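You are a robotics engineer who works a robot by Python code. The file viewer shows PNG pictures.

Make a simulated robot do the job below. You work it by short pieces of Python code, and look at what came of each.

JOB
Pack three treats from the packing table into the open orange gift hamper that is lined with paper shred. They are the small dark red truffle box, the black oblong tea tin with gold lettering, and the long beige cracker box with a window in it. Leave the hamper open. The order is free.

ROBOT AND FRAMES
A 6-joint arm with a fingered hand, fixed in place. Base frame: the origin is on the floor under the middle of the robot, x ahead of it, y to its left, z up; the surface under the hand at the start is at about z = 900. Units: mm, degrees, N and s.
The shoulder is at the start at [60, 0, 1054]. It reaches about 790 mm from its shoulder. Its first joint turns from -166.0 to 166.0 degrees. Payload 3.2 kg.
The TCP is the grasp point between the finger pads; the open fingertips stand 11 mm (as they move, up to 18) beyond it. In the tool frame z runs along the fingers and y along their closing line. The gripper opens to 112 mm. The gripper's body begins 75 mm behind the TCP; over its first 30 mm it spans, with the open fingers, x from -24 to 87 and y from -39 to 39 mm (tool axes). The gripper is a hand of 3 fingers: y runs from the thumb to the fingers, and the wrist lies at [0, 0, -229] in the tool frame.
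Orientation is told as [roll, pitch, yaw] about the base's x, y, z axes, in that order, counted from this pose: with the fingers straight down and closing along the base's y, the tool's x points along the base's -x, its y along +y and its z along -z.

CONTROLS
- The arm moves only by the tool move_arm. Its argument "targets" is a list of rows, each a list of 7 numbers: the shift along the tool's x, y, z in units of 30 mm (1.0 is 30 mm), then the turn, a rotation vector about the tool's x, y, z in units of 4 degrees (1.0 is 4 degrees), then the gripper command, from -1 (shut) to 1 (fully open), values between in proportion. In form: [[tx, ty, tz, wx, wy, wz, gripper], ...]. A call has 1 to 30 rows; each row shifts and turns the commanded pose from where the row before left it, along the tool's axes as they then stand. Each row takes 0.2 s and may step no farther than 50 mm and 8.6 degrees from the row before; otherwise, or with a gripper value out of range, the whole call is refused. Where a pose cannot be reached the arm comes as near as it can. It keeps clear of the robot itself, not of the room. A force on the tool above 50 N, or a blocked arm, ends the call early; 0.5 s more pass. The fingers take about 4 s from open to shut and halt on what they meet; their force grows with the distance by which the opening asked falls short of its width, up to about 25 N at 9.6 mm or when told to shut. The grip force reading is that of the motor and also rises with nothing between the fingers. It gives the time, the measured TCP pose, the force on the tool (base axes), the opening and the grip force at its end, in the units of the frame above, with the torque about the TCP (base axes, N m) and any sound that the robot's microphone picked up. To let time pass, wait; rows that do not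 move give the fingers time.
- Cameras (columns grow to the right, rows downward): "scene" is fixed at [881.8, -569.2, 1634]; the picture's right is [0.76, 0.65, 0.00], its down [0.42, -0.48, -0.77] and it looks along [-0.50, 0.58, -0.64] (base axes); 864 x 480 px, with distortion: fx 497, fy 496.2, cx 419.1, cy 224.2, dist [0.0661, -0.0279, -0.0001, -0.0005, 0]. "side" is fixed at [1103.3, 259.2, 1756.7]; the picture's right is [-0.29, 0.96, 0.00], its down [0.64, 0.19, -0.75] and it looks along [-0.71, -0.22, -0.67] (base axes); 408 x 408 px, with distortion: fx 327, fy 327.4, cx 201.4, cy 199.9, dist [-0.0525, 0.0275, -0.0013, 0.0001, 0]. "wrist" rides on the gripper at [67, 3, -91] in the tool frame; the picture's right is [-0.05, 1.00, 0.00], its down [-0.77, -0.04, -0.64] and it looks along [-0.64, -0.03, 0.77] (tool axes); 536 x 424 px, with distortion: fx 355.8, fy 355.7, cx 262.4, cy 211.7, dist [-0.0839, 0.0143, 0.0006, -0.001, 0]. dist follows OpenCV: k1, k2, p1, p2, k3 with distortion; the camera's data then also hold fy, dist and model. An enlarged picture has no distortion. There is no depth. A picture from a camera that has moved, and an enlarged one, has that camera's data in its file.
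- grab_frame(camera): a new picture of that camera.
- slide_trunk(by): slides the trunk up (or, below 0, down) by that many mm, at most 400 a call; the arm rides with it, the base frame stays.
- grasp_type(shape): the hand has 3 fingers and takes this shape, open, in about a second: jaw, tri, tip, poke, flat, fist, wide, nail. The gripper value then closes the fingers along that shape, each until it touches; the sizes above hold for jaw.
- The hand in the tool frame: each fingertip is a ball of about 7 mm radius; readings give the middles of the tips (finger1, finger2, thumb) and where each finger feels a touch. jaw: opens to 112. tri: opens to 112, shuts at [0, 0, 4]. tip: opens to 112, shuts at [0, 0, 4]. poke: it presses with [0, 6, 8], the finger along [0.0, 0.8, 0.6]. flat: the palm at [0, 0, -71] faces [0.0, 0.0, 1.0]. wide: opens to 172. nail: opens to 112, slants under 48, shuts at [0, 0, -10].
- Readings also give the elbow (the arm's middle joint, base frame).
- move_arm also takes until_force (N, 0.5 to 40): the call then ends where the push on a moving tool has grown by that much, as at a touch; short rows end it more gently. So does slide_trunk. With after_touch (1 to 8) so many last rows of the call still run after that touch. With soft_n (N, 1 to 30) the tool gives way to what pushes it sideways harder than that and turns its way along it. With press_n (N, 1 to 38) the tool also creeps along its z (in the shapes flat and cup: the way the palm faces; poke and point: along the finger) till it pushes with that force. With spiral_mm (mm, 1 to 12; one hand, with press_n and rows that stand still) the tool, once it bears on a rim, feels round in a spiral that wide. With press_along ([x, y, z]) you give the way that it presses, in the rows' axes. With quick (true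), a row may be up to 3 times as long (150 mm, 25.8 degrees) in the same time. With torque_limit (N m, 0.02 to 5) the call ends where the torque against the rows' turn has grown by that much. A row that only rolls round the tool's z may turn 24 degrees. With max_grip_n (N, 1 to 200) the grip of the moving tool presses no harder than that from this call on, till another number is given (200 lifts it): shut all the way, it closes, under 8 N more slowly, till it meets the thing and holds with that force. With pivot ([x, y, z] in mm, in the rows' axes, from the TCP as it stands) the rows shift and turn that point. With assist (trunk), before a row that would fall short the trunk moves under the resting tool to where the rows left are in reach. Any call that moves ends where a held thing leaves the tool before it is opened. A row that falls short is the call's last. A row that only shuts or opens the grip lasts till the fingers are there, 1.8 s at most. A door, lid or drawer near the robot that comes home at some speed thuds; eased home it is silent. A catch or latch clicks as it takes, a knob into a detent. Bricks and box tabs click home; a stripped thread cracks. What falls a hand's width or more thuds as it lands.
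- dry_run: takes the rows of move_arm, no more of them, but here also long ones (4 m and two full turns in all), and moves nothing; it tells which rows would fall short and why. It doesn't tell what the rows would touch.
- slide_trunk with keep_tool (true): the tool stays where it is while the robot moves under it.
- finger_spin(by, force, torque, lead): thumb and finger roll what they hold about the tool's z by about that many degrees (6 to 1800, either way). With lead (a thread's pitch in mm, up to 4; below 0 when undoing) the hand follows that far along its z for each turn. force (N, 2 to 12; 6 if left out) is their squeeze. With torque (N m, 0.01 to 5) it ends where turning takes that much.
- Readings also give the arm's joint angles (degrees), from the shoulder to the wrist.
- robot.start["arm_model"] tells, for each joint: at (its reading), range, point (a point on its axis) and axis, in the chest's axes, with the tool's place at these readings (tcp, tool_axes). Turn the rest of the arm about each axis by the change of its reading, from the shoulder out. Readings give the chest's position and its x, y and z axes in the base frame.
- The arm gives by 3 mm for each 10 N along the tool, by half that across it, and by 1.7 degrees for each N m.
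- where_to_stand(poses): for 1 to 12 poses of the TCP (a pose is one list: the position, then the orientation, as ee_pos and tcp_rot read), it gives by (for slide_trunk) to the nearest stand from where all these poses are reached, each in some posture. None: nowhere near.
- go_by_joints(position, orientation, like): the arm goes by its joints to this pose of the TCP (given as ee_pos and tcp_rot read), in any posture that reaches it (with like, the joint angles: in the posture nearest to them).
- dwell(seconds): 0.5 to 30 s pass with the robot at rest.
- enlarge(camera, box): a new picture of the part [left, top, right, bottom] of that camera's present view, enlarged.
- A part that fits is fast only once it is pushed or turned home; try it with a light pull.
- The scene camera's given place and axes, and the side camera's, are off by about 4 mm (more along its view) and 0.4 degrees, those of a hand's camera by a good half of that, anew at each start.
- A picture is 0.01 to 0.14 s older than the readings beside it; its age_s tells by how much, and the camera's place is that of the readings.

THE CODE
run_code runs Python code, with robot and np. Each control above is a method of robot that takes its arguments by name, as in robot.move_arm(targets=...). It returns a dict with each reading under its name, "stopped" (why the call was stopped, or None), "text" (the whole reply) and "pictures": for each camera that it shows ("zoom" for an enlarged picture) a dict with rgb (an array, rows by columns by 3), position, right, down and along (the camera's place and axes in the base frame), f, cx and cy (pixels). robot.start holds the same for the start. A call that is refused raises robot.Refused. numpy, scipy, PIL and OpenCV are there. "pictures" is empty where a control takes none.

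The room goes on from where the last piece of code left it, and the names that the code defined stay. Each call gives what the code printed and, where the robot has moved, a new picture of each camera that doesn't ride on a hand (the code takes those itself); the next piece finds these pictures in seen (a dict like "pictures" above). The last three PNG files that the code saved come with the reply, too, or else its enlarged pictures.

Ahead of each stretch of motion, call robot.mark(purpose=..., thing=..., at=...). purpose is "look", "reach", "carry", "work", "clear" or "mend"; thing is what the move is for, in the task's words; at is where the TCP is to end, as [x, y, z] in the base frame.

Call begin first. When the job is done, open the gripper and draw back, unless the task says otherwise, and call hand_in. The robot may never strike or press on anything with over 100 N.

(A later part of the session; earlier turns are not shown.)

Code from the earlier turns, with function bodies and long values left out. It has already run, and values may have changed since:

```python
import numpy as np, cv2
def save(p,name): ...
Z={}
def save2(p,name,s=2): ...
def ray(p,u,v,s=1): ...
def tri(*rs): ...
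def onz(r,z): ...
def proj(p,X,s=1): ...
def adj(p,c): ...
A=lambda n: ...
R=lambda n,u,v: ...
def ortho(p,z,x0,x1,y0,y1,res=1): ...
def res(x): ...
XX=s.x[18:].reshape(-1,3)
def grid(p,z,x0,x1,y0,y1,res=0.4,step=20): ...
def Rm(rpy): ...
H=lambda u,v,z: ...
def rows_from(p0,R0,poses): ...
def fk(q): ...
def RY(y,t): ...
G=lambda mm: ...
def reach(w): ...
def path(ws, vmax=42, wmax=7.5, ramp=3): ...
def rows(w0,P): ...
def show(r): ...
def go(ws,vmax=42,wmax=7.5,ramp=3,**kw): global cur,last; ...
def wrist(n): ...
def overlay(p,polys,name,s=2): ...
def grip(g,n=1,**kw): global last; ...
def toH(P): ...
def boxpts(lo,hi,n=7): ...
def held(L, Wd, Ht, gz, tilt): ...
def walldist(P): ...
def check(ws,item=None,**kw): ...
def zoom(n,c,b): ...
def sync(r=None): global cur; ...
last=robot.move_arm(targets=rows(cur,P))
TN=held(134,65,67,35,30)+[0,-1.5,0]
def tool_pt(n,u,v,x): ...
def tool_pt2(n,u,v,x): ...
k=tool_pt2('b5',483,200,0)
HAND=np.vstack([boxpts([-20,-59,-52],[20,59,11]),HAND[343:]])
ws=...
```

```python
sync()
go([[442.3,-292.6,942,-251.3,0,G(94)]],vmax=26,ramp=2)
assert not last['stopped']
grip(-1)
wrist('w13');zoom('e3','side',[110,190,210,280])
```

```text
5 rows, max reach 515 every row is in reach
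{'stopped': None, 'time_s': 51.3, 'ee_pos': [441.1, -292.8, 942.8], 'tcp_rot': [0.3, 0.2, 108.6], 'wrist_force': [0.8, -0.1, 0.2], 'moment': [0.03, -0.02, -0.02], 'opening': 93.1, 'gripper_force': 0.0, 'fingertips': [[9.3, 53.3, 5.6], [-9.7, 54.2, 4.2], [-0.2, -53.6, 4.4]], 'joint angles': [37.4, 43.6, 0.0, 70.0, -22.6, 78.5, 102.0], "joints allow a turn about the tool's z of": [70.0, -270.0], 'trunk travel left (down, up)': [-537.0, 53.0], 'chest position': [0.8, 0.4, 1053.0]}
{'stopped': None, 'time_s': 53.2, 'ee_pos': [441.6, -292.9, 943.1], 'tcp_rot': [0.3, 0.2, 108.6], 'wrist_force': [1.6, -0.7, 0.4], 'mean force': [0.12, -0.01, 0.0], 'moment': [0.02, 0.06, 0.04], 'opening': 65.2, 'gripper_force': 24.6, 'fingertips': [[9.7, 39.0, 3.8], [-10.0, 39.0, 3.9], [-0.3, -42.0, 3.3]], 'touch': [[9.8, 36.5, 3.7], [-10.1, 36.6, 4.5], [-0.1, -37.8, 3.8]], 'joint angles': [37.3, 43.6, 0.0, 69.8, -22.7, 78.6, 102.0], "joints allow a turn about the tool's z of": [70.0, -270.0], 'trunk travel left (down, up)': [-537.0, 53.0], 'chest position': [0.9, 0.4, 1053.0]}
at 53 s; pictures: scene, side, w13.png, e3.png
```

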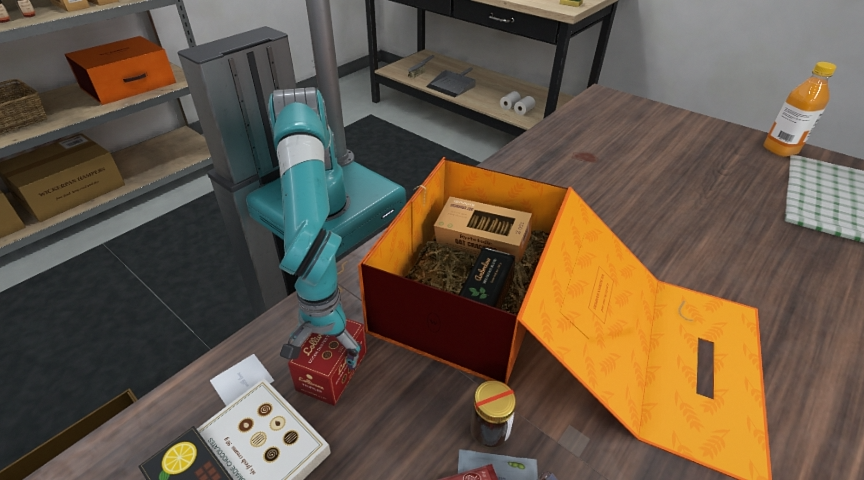

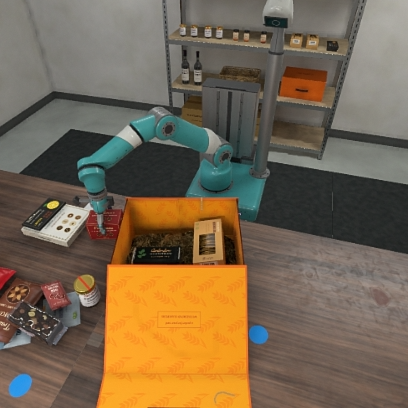

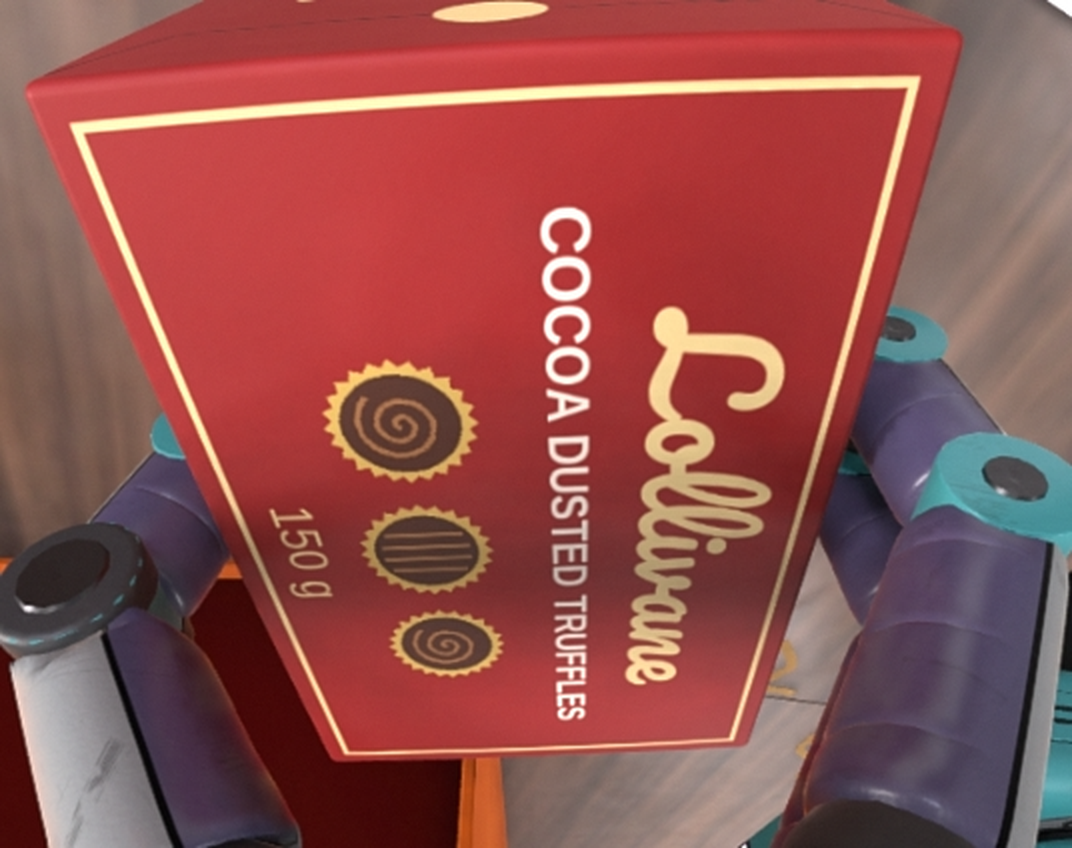

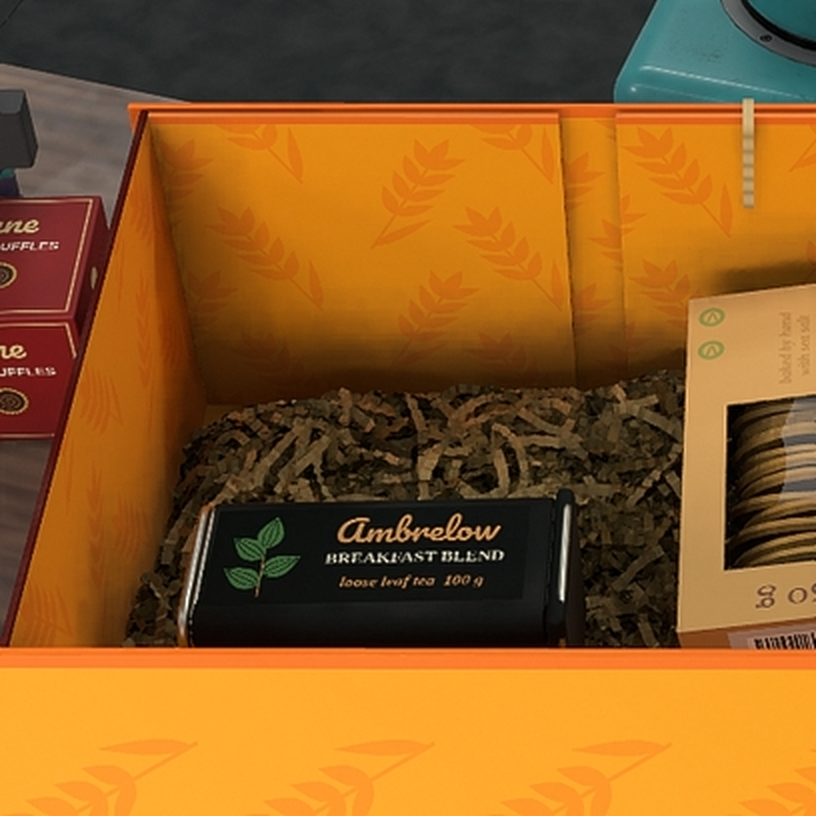

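```python
for a,b in [((387,367),(279,517)),((415,279),(570,489))]:
    t=tri(R('b7',*a),R('e3',*b));print(toH(t[0]).round(1),t[1])
sync()
TR=held(112,74,75,43,0)+[0,-1,0]
ws=[[441,-294,1030,-251.4,0,-1],[428,-281,1122,-251.6,2,-1],[428,-232,1143,-252,1,-1],[*H(-60,-120,1141),-253,0,-1],[*H(-53,-55,1120),-253.5,0,-1]]
assert check(ws,TR,vmax=26,wmax=5,ramp=4)>18
robot.mark(purpose='carry',thing='truffle box',at=H(-53,-52,992))
go(ws,vmax=26,wmax=5,ramp=4)
overlay(wrist('w14'),[XX[:4]],'w14.png');zoom('b8','scene',[360,100,620,360])
```

```text
[[  32.  -104.8 1018.9]] [0.0, 0.0]
[[ 1.8700e+01 -1.0000e+00  1.0188e+03]] [0.1, 0.1]
hand [47, 47, 47, 47, 47, 48, 48, 49, 54, 60, 68, 68, 67, 65, 63, 62, 62, 64, 62, 62, 60, 59, 58, 58, 58, 58, 58, 58, 58, 58, 57, 57, 56, 55, 52, 49, 46, 44, 42, 40, 38, 37]
item [33, 33, 33, 33, 33, 33, 33, 34, 34, 34, 33, 33, 31, 30, 28, 26, 23, 21, 15, 17, 20, 24, 25, 26, 26, 26, 26, 26, 26, 26, 25, 25, 24, 25, 28, 34, 37, 37, 36, 35, 35, 35]
reach 544 21
Traceback (most recent call last):
  File "code26", line 7, in <module>
    assert check(ws,TR,vmax=26,wmax=5,ramp=4)>18
           ^^^^^^^^^^^^^^^^^^^^^^^^^^^^^^^^^^^^^
AssertionError
at 53 s; pictures: none, as the robot has not moved
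```

```python
ws=[[440,-295,1030,-251.4,0,-1],[424,-288,1126,-251.6,2,-1],[425,-235,1147,-252,1,-1],[*H(-60,-120,1142),-253,0,-1],[*H(-53,-55,1120),-253.5,0,-1]]
assert check(ws,TR,vmax=26,wmax=5,ramp=4)>18
robot.mark(purpose='carry',thing='truffle box',at=H(-53,-52,992))
go(ws,vmax=26,wmax=5,ramp=4)
overlay(wrist('w14'),[XX[:4]],'w14.png');zoom('b8','scene',[360,100,620,360])
print(toH(np.array(last['ee_pos'])))
```

```text
hand [47, 47, 47, 48, 48, 48, 49, 51, 55, 62, 69, 69, 68, 67, 65, 65, 67, 71, 69, 68, 65, 64, 62, 62, 62, 62, 61, 61, 61, 60, 59, 58, 57, 56, 53, 50, 47, 44, 42, 40, 39, 37]
item [33, 33, 33, 33, 34, 34, 34, 34, 34, 34, 34, 33, 32, 31, 30, 29, 27, 26, 21, 22, 24, 28, 29, 30, 30, 29, 29, 29, 28, 28, 27, 26, 25, 25, 28, 34, 37, 37, 36, 35, 35, 35]
reach 547 21
21 rows, max reach 547 every row is in reach
{'stopped': None, 'time_s': 57.6, 'ee_pos': [469.6, -60.3, 1120.0], 'tcp_rot': [0.1, 0.2, 106.8], 'wrist_force': [0.4, 0.3, -1.5], 'moment': [0.0, -0.06, -0.02], 'opening': 65.1, 'gripper_force': 25.2, 'fingertips': [[9.7, 39.0, 3.8], [-10.0, 39.0, 3.9], [-0.3, -42.0, 3.3]], 'touch': [[9.2, 36.1, 4.2], [-9.7, 36.6, 4.0], [-0.5, -38.5, 3.3]], 'joint angles': [8.3, 24.6, 0.0, 64.0, -36.6, 111.7, 118.5], "joints allow a turn about the tool's z of": [50.0, -290.0], 'trunk travel left (down, up)': [-537.0, 53.0], 'chest position': [0.9, 0.5, 1052.9]}
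[[ -52.61248977  -55.44029148 1120.        ]]
at 58 s; pictures: scene, side, w14.png, b8.png
```

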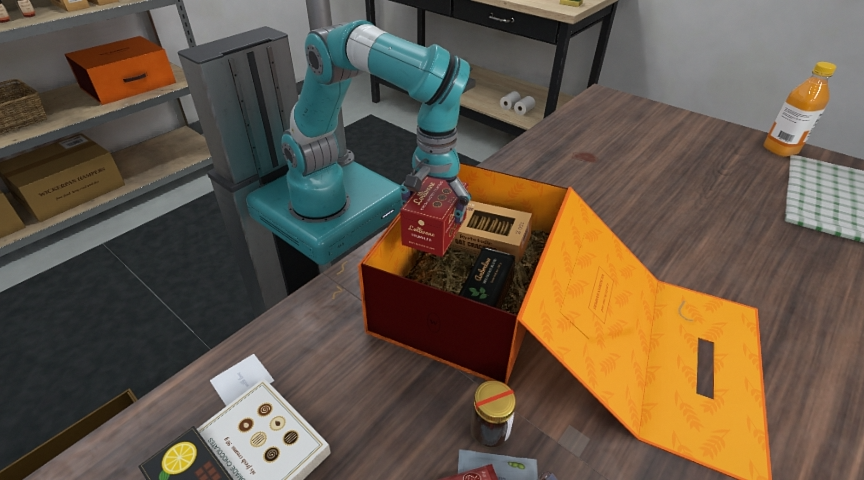

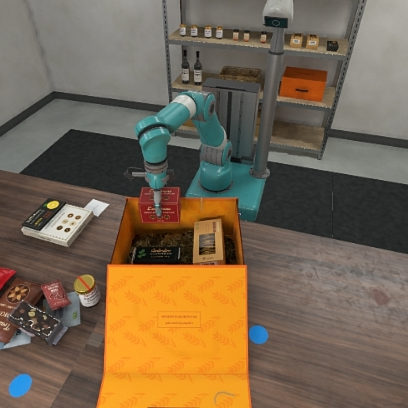

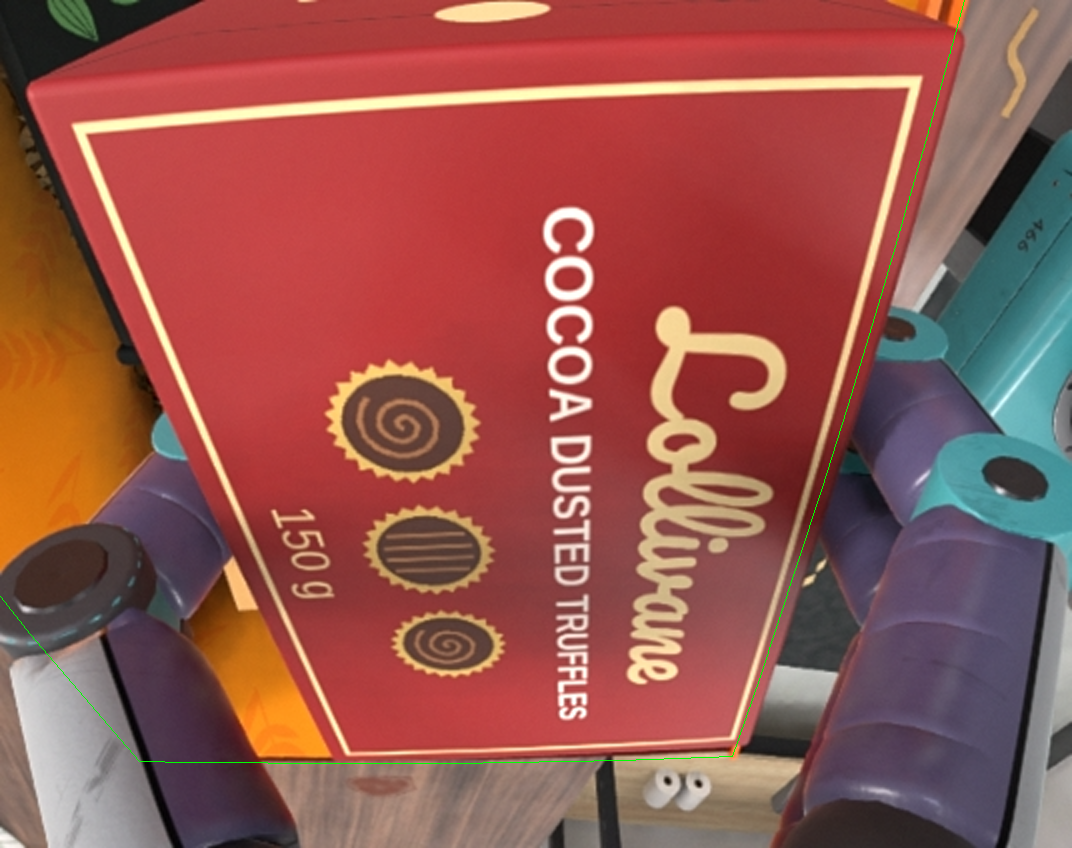

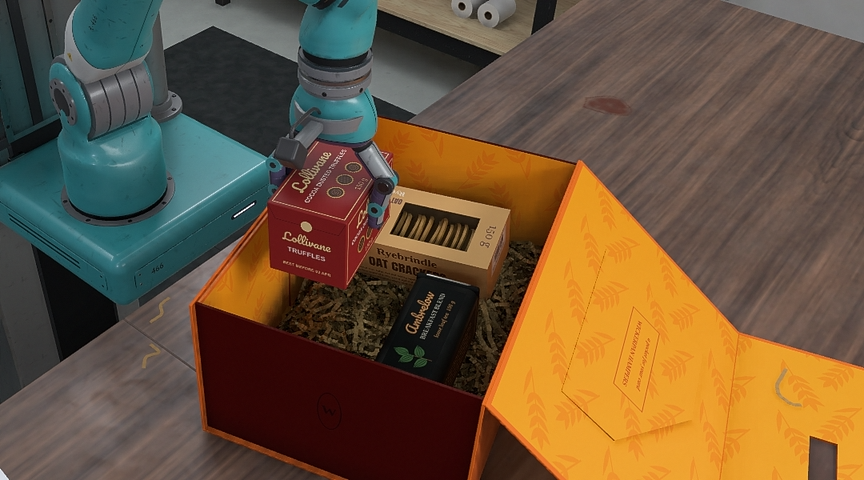

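```python
go([[*H(-52,-52,1012),-253.5,0,-1]],vmax=25,ramp=2)
assert not last['stopped']
go([[*H(-52,-52,970),-253.5,0,-1]],vmax=4,ramp=0.5,until_force=3.5)
sync()
wrist('w15');zoom('e4','side',[110,190,210,280])
```

```text
6 rows, max reach 502 every row is in reach
{'stopped': None, 'time_s': 59.3, 'ee_pos': [469.9, -56.2, 1011.2], 'tcp_rot': [0.1, 0.1, 106.8], 'wrist_force': [0.1, 0.7, -1.5], 'moment': [-0.03, -0.02, 0.02], 'opening': 65.1, 'gripper_force': 25.0, 'fingertips': [[9.7, 39.0, 3.8], [-10.0, 39.0, 3.9], [-0.3, -42.0, 3.3]], 'touch': [[8.9, 35.7, 3.3], [-9.8, 36.1, 4.1], [0.1, -38.2, 2.9]], 'joint angles': [7.7, 25.7, 0.0, 86.3, -23.2, 80.6, 132.5], "joints allow a turn about the tool's z of": [40.0, -300.0], 'trunk travel left (down, up)': [-537.0, 53.0], 'chest position': [0.9, 0.5, 1052.9]}
11 rows, max reach 452 every row is in reach
{'stopped': "stopped in row 8: the force on the tool changed by as much as was asked; the commanded pose now lies on the row's line, as far along as the tool got", 'time_s': 61.3, 'ee_pos': [468.9, -58.2, 991.3], 'tcp_rot': [0.1, 0.1, 106.8], 'wrist_force': [0.7, -0.7, -0.1], 'moment': [0.03, 0.02, 0.03], 'opening': 65.1, 'gripper_force': 24.9, 'fingertips': [[9.7, 39.0, 3.8], [-10.0, 39.0, 3.9], [-0.3, -42.0, 3.3]], 'touch': [[11.0, 35.7, 4.2], [-10.0, 36.7, 3.8], [0.8, -38.4, 3.1]], 'joint angles': [8.0, 26.8, 0.0, 89.0, -21.4, 75.8, 134.0], "joints allow a turn about the tool's z of": [30.0, -300.0], 'trunk travel left (down, up)': [-537.0, 53.0], 'chest position': [0.8, 0.4, 1052.9], 'stopped in row 8': "the force on the tool changed by as much as was asked; the commanded pose now lies on the row's line, as far along as the tool got"}
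at 61 s; pictures: scene, side, w15.png, e4.png
```

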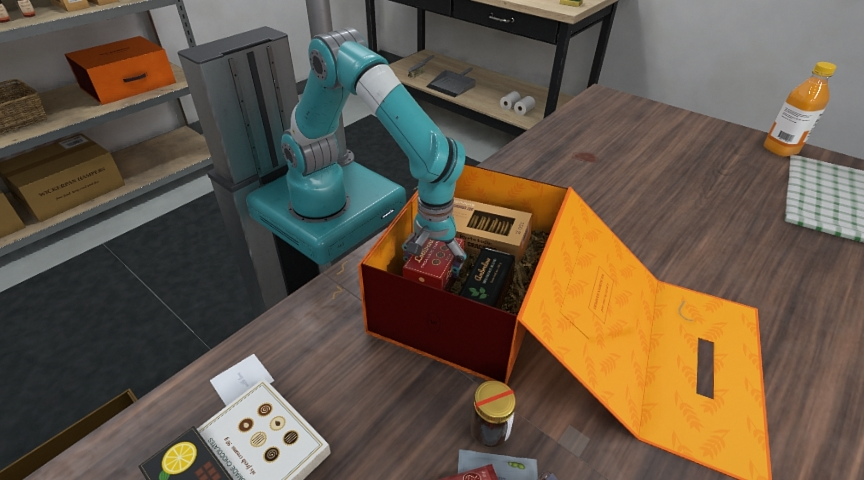

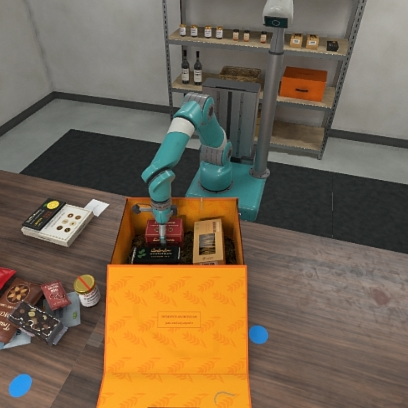

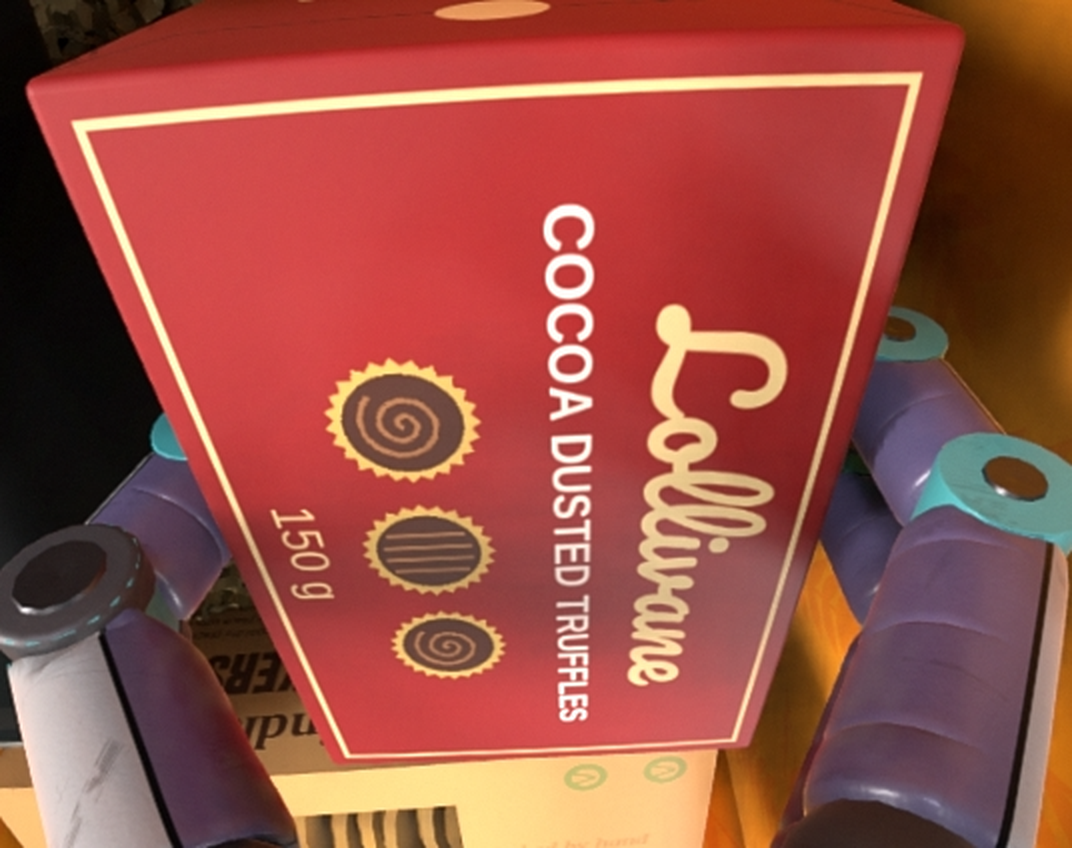

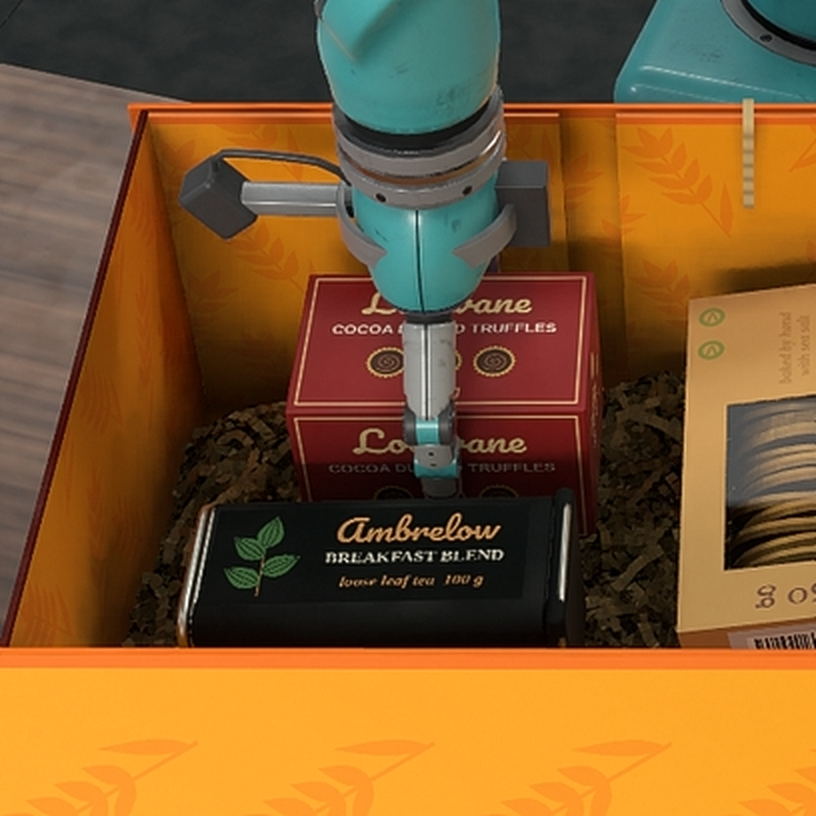

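```python
robot.mark(purpose='clear',thing='truffle box',at=H(-90,-53,1195))
grip(G(92))
assert last['opening']>84
go([[*H(-52,-53,1040),-253.3,0,G(92)],[*H(-52,-53,1095),-253.3,0,G(94)],[*H(-90,-53,1195),-253.3,0,1]],vmax=32,ramp=2)
wrist('w16');zoom('b9','scene',[340,120,620,400]);zoom('e5','side',[95,180,265,290])
```

```text
{'stopped': None, 'time_s': 62.7, 'ee_pos': [469.8, -59.1, 988.9], 'tcp_rot': [0.1, 0.1, 106.8], 'wrist_force': [0.3, 1.1, 0.1], 'mean force': [0.2, -0.03, 0.09], 'moment': [0.01, -0.03, 0.0], 'opening': 91.7, 'gripper_force': 0.1, 'fingertips': [[10.4, 53.3, 5.2], [-9.8, 52.5, 4.9], [-0.2, -53.9, 3.1]], 'joint angles': [8.0, 26.9, 0.0, 89.2, -21.4, 75.6, 134.1], "joints allow a turn about the tool's z of": [30.0, -300.0], 'trunk travel left (down, up)': [-537.0, 53.0], 'chest position': [0.8, 0.5, 1052.9]}
9 rows, max reach 530 every row is in reach
{'stopped': None, 'time_s': 64.9, 'ee_pos': [435.6, -68.2, 1193.5], 'tcp_rot': [0.2, -0.4, 106.8], 'wrist_force': [0.3, 0.2, -0.3], 'moment': [0.01, -0.03, 0.0], 'opening': 112.4, 'gripper_force': 0.1, 'fingertips': [[9.6, 63.9, 4.6], [-9.8, 63.3, 4.0], [0.4, -63.9, 3.7]], 'joint angles': [10.4, 21.9, 0.0, 51.6, -50.9, 136.0, 101.8], "joints allow a turn about the tool's z of": [70.0, -270.0], 'trunk travel left (down, up)': [-537.0, 53.0], 'chest position': [0.6, 0.4, 1052.9]}
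at 65 s; pictures: scene, side, w16.png, b9.png, e5.png
```

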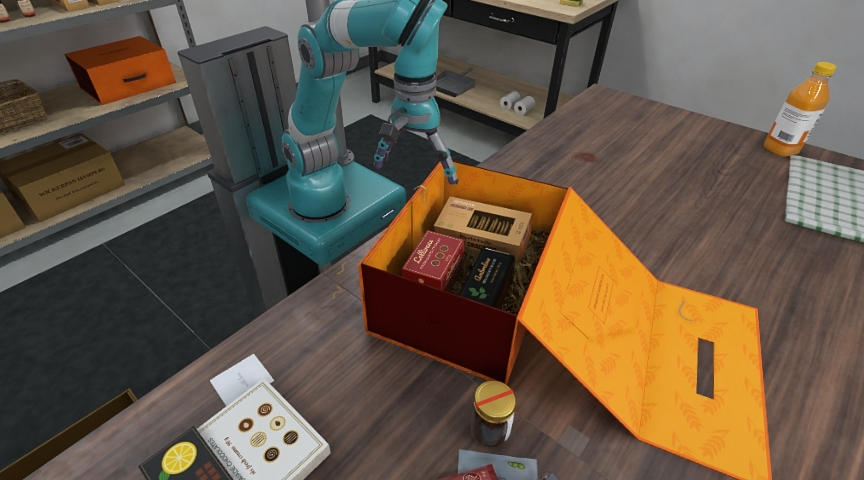

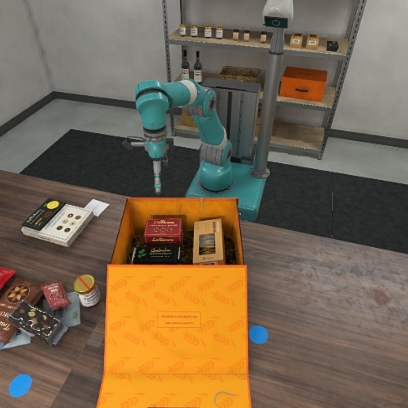

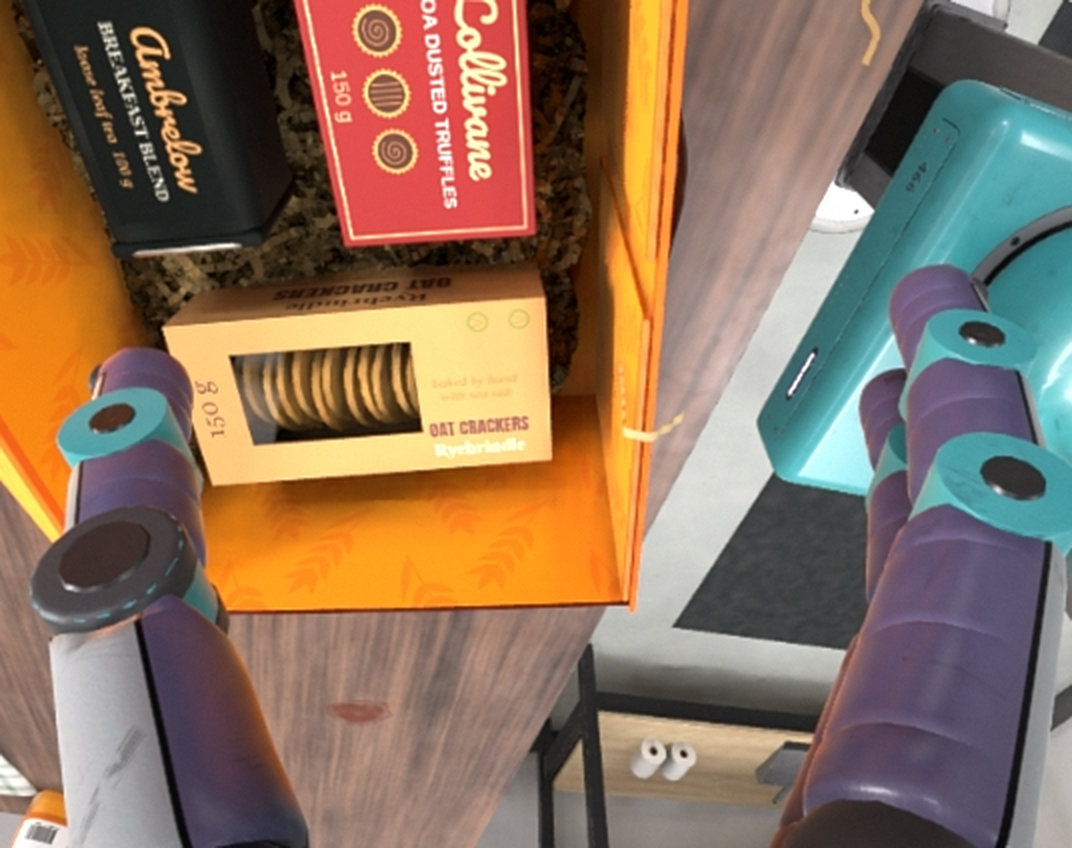

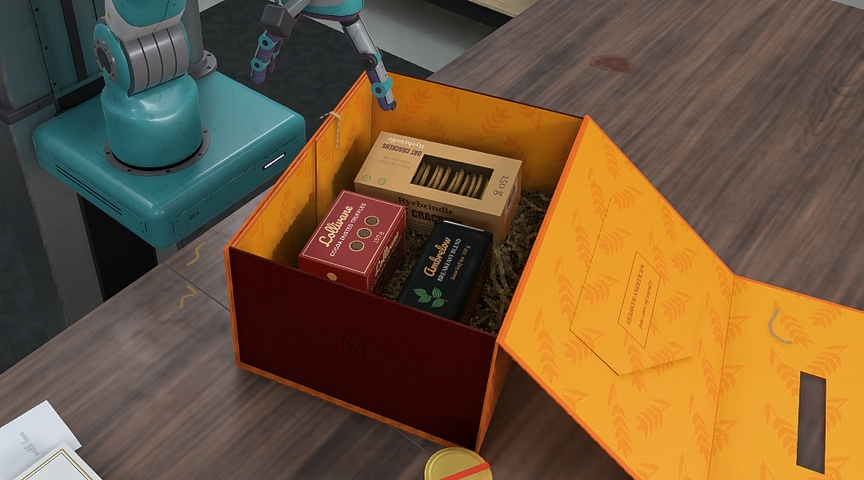

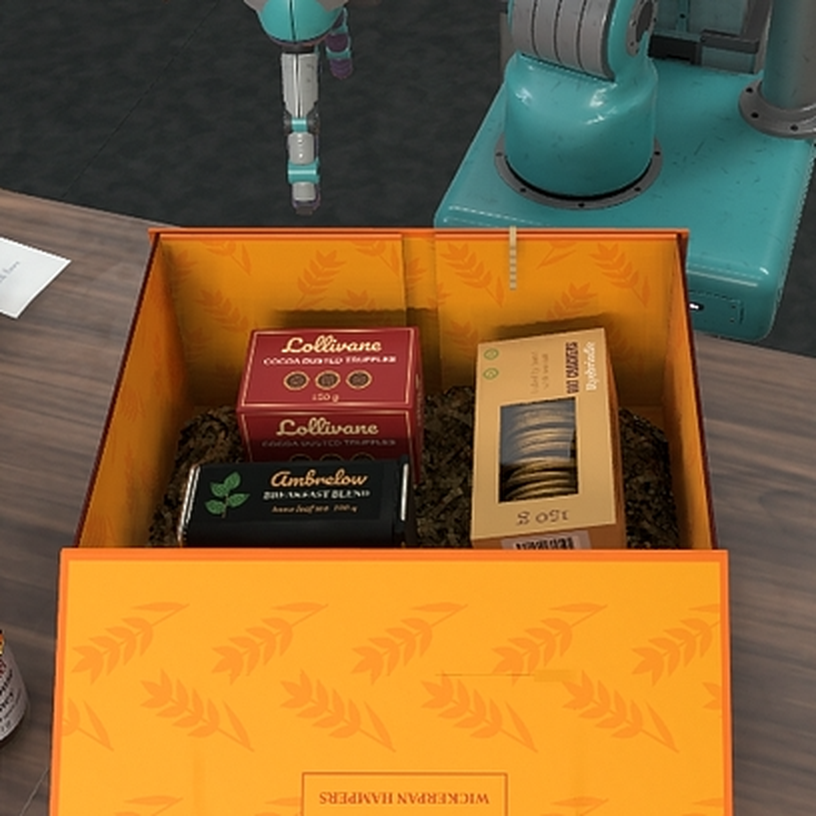

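Request:
hand_in()

```text
Handed in.
```

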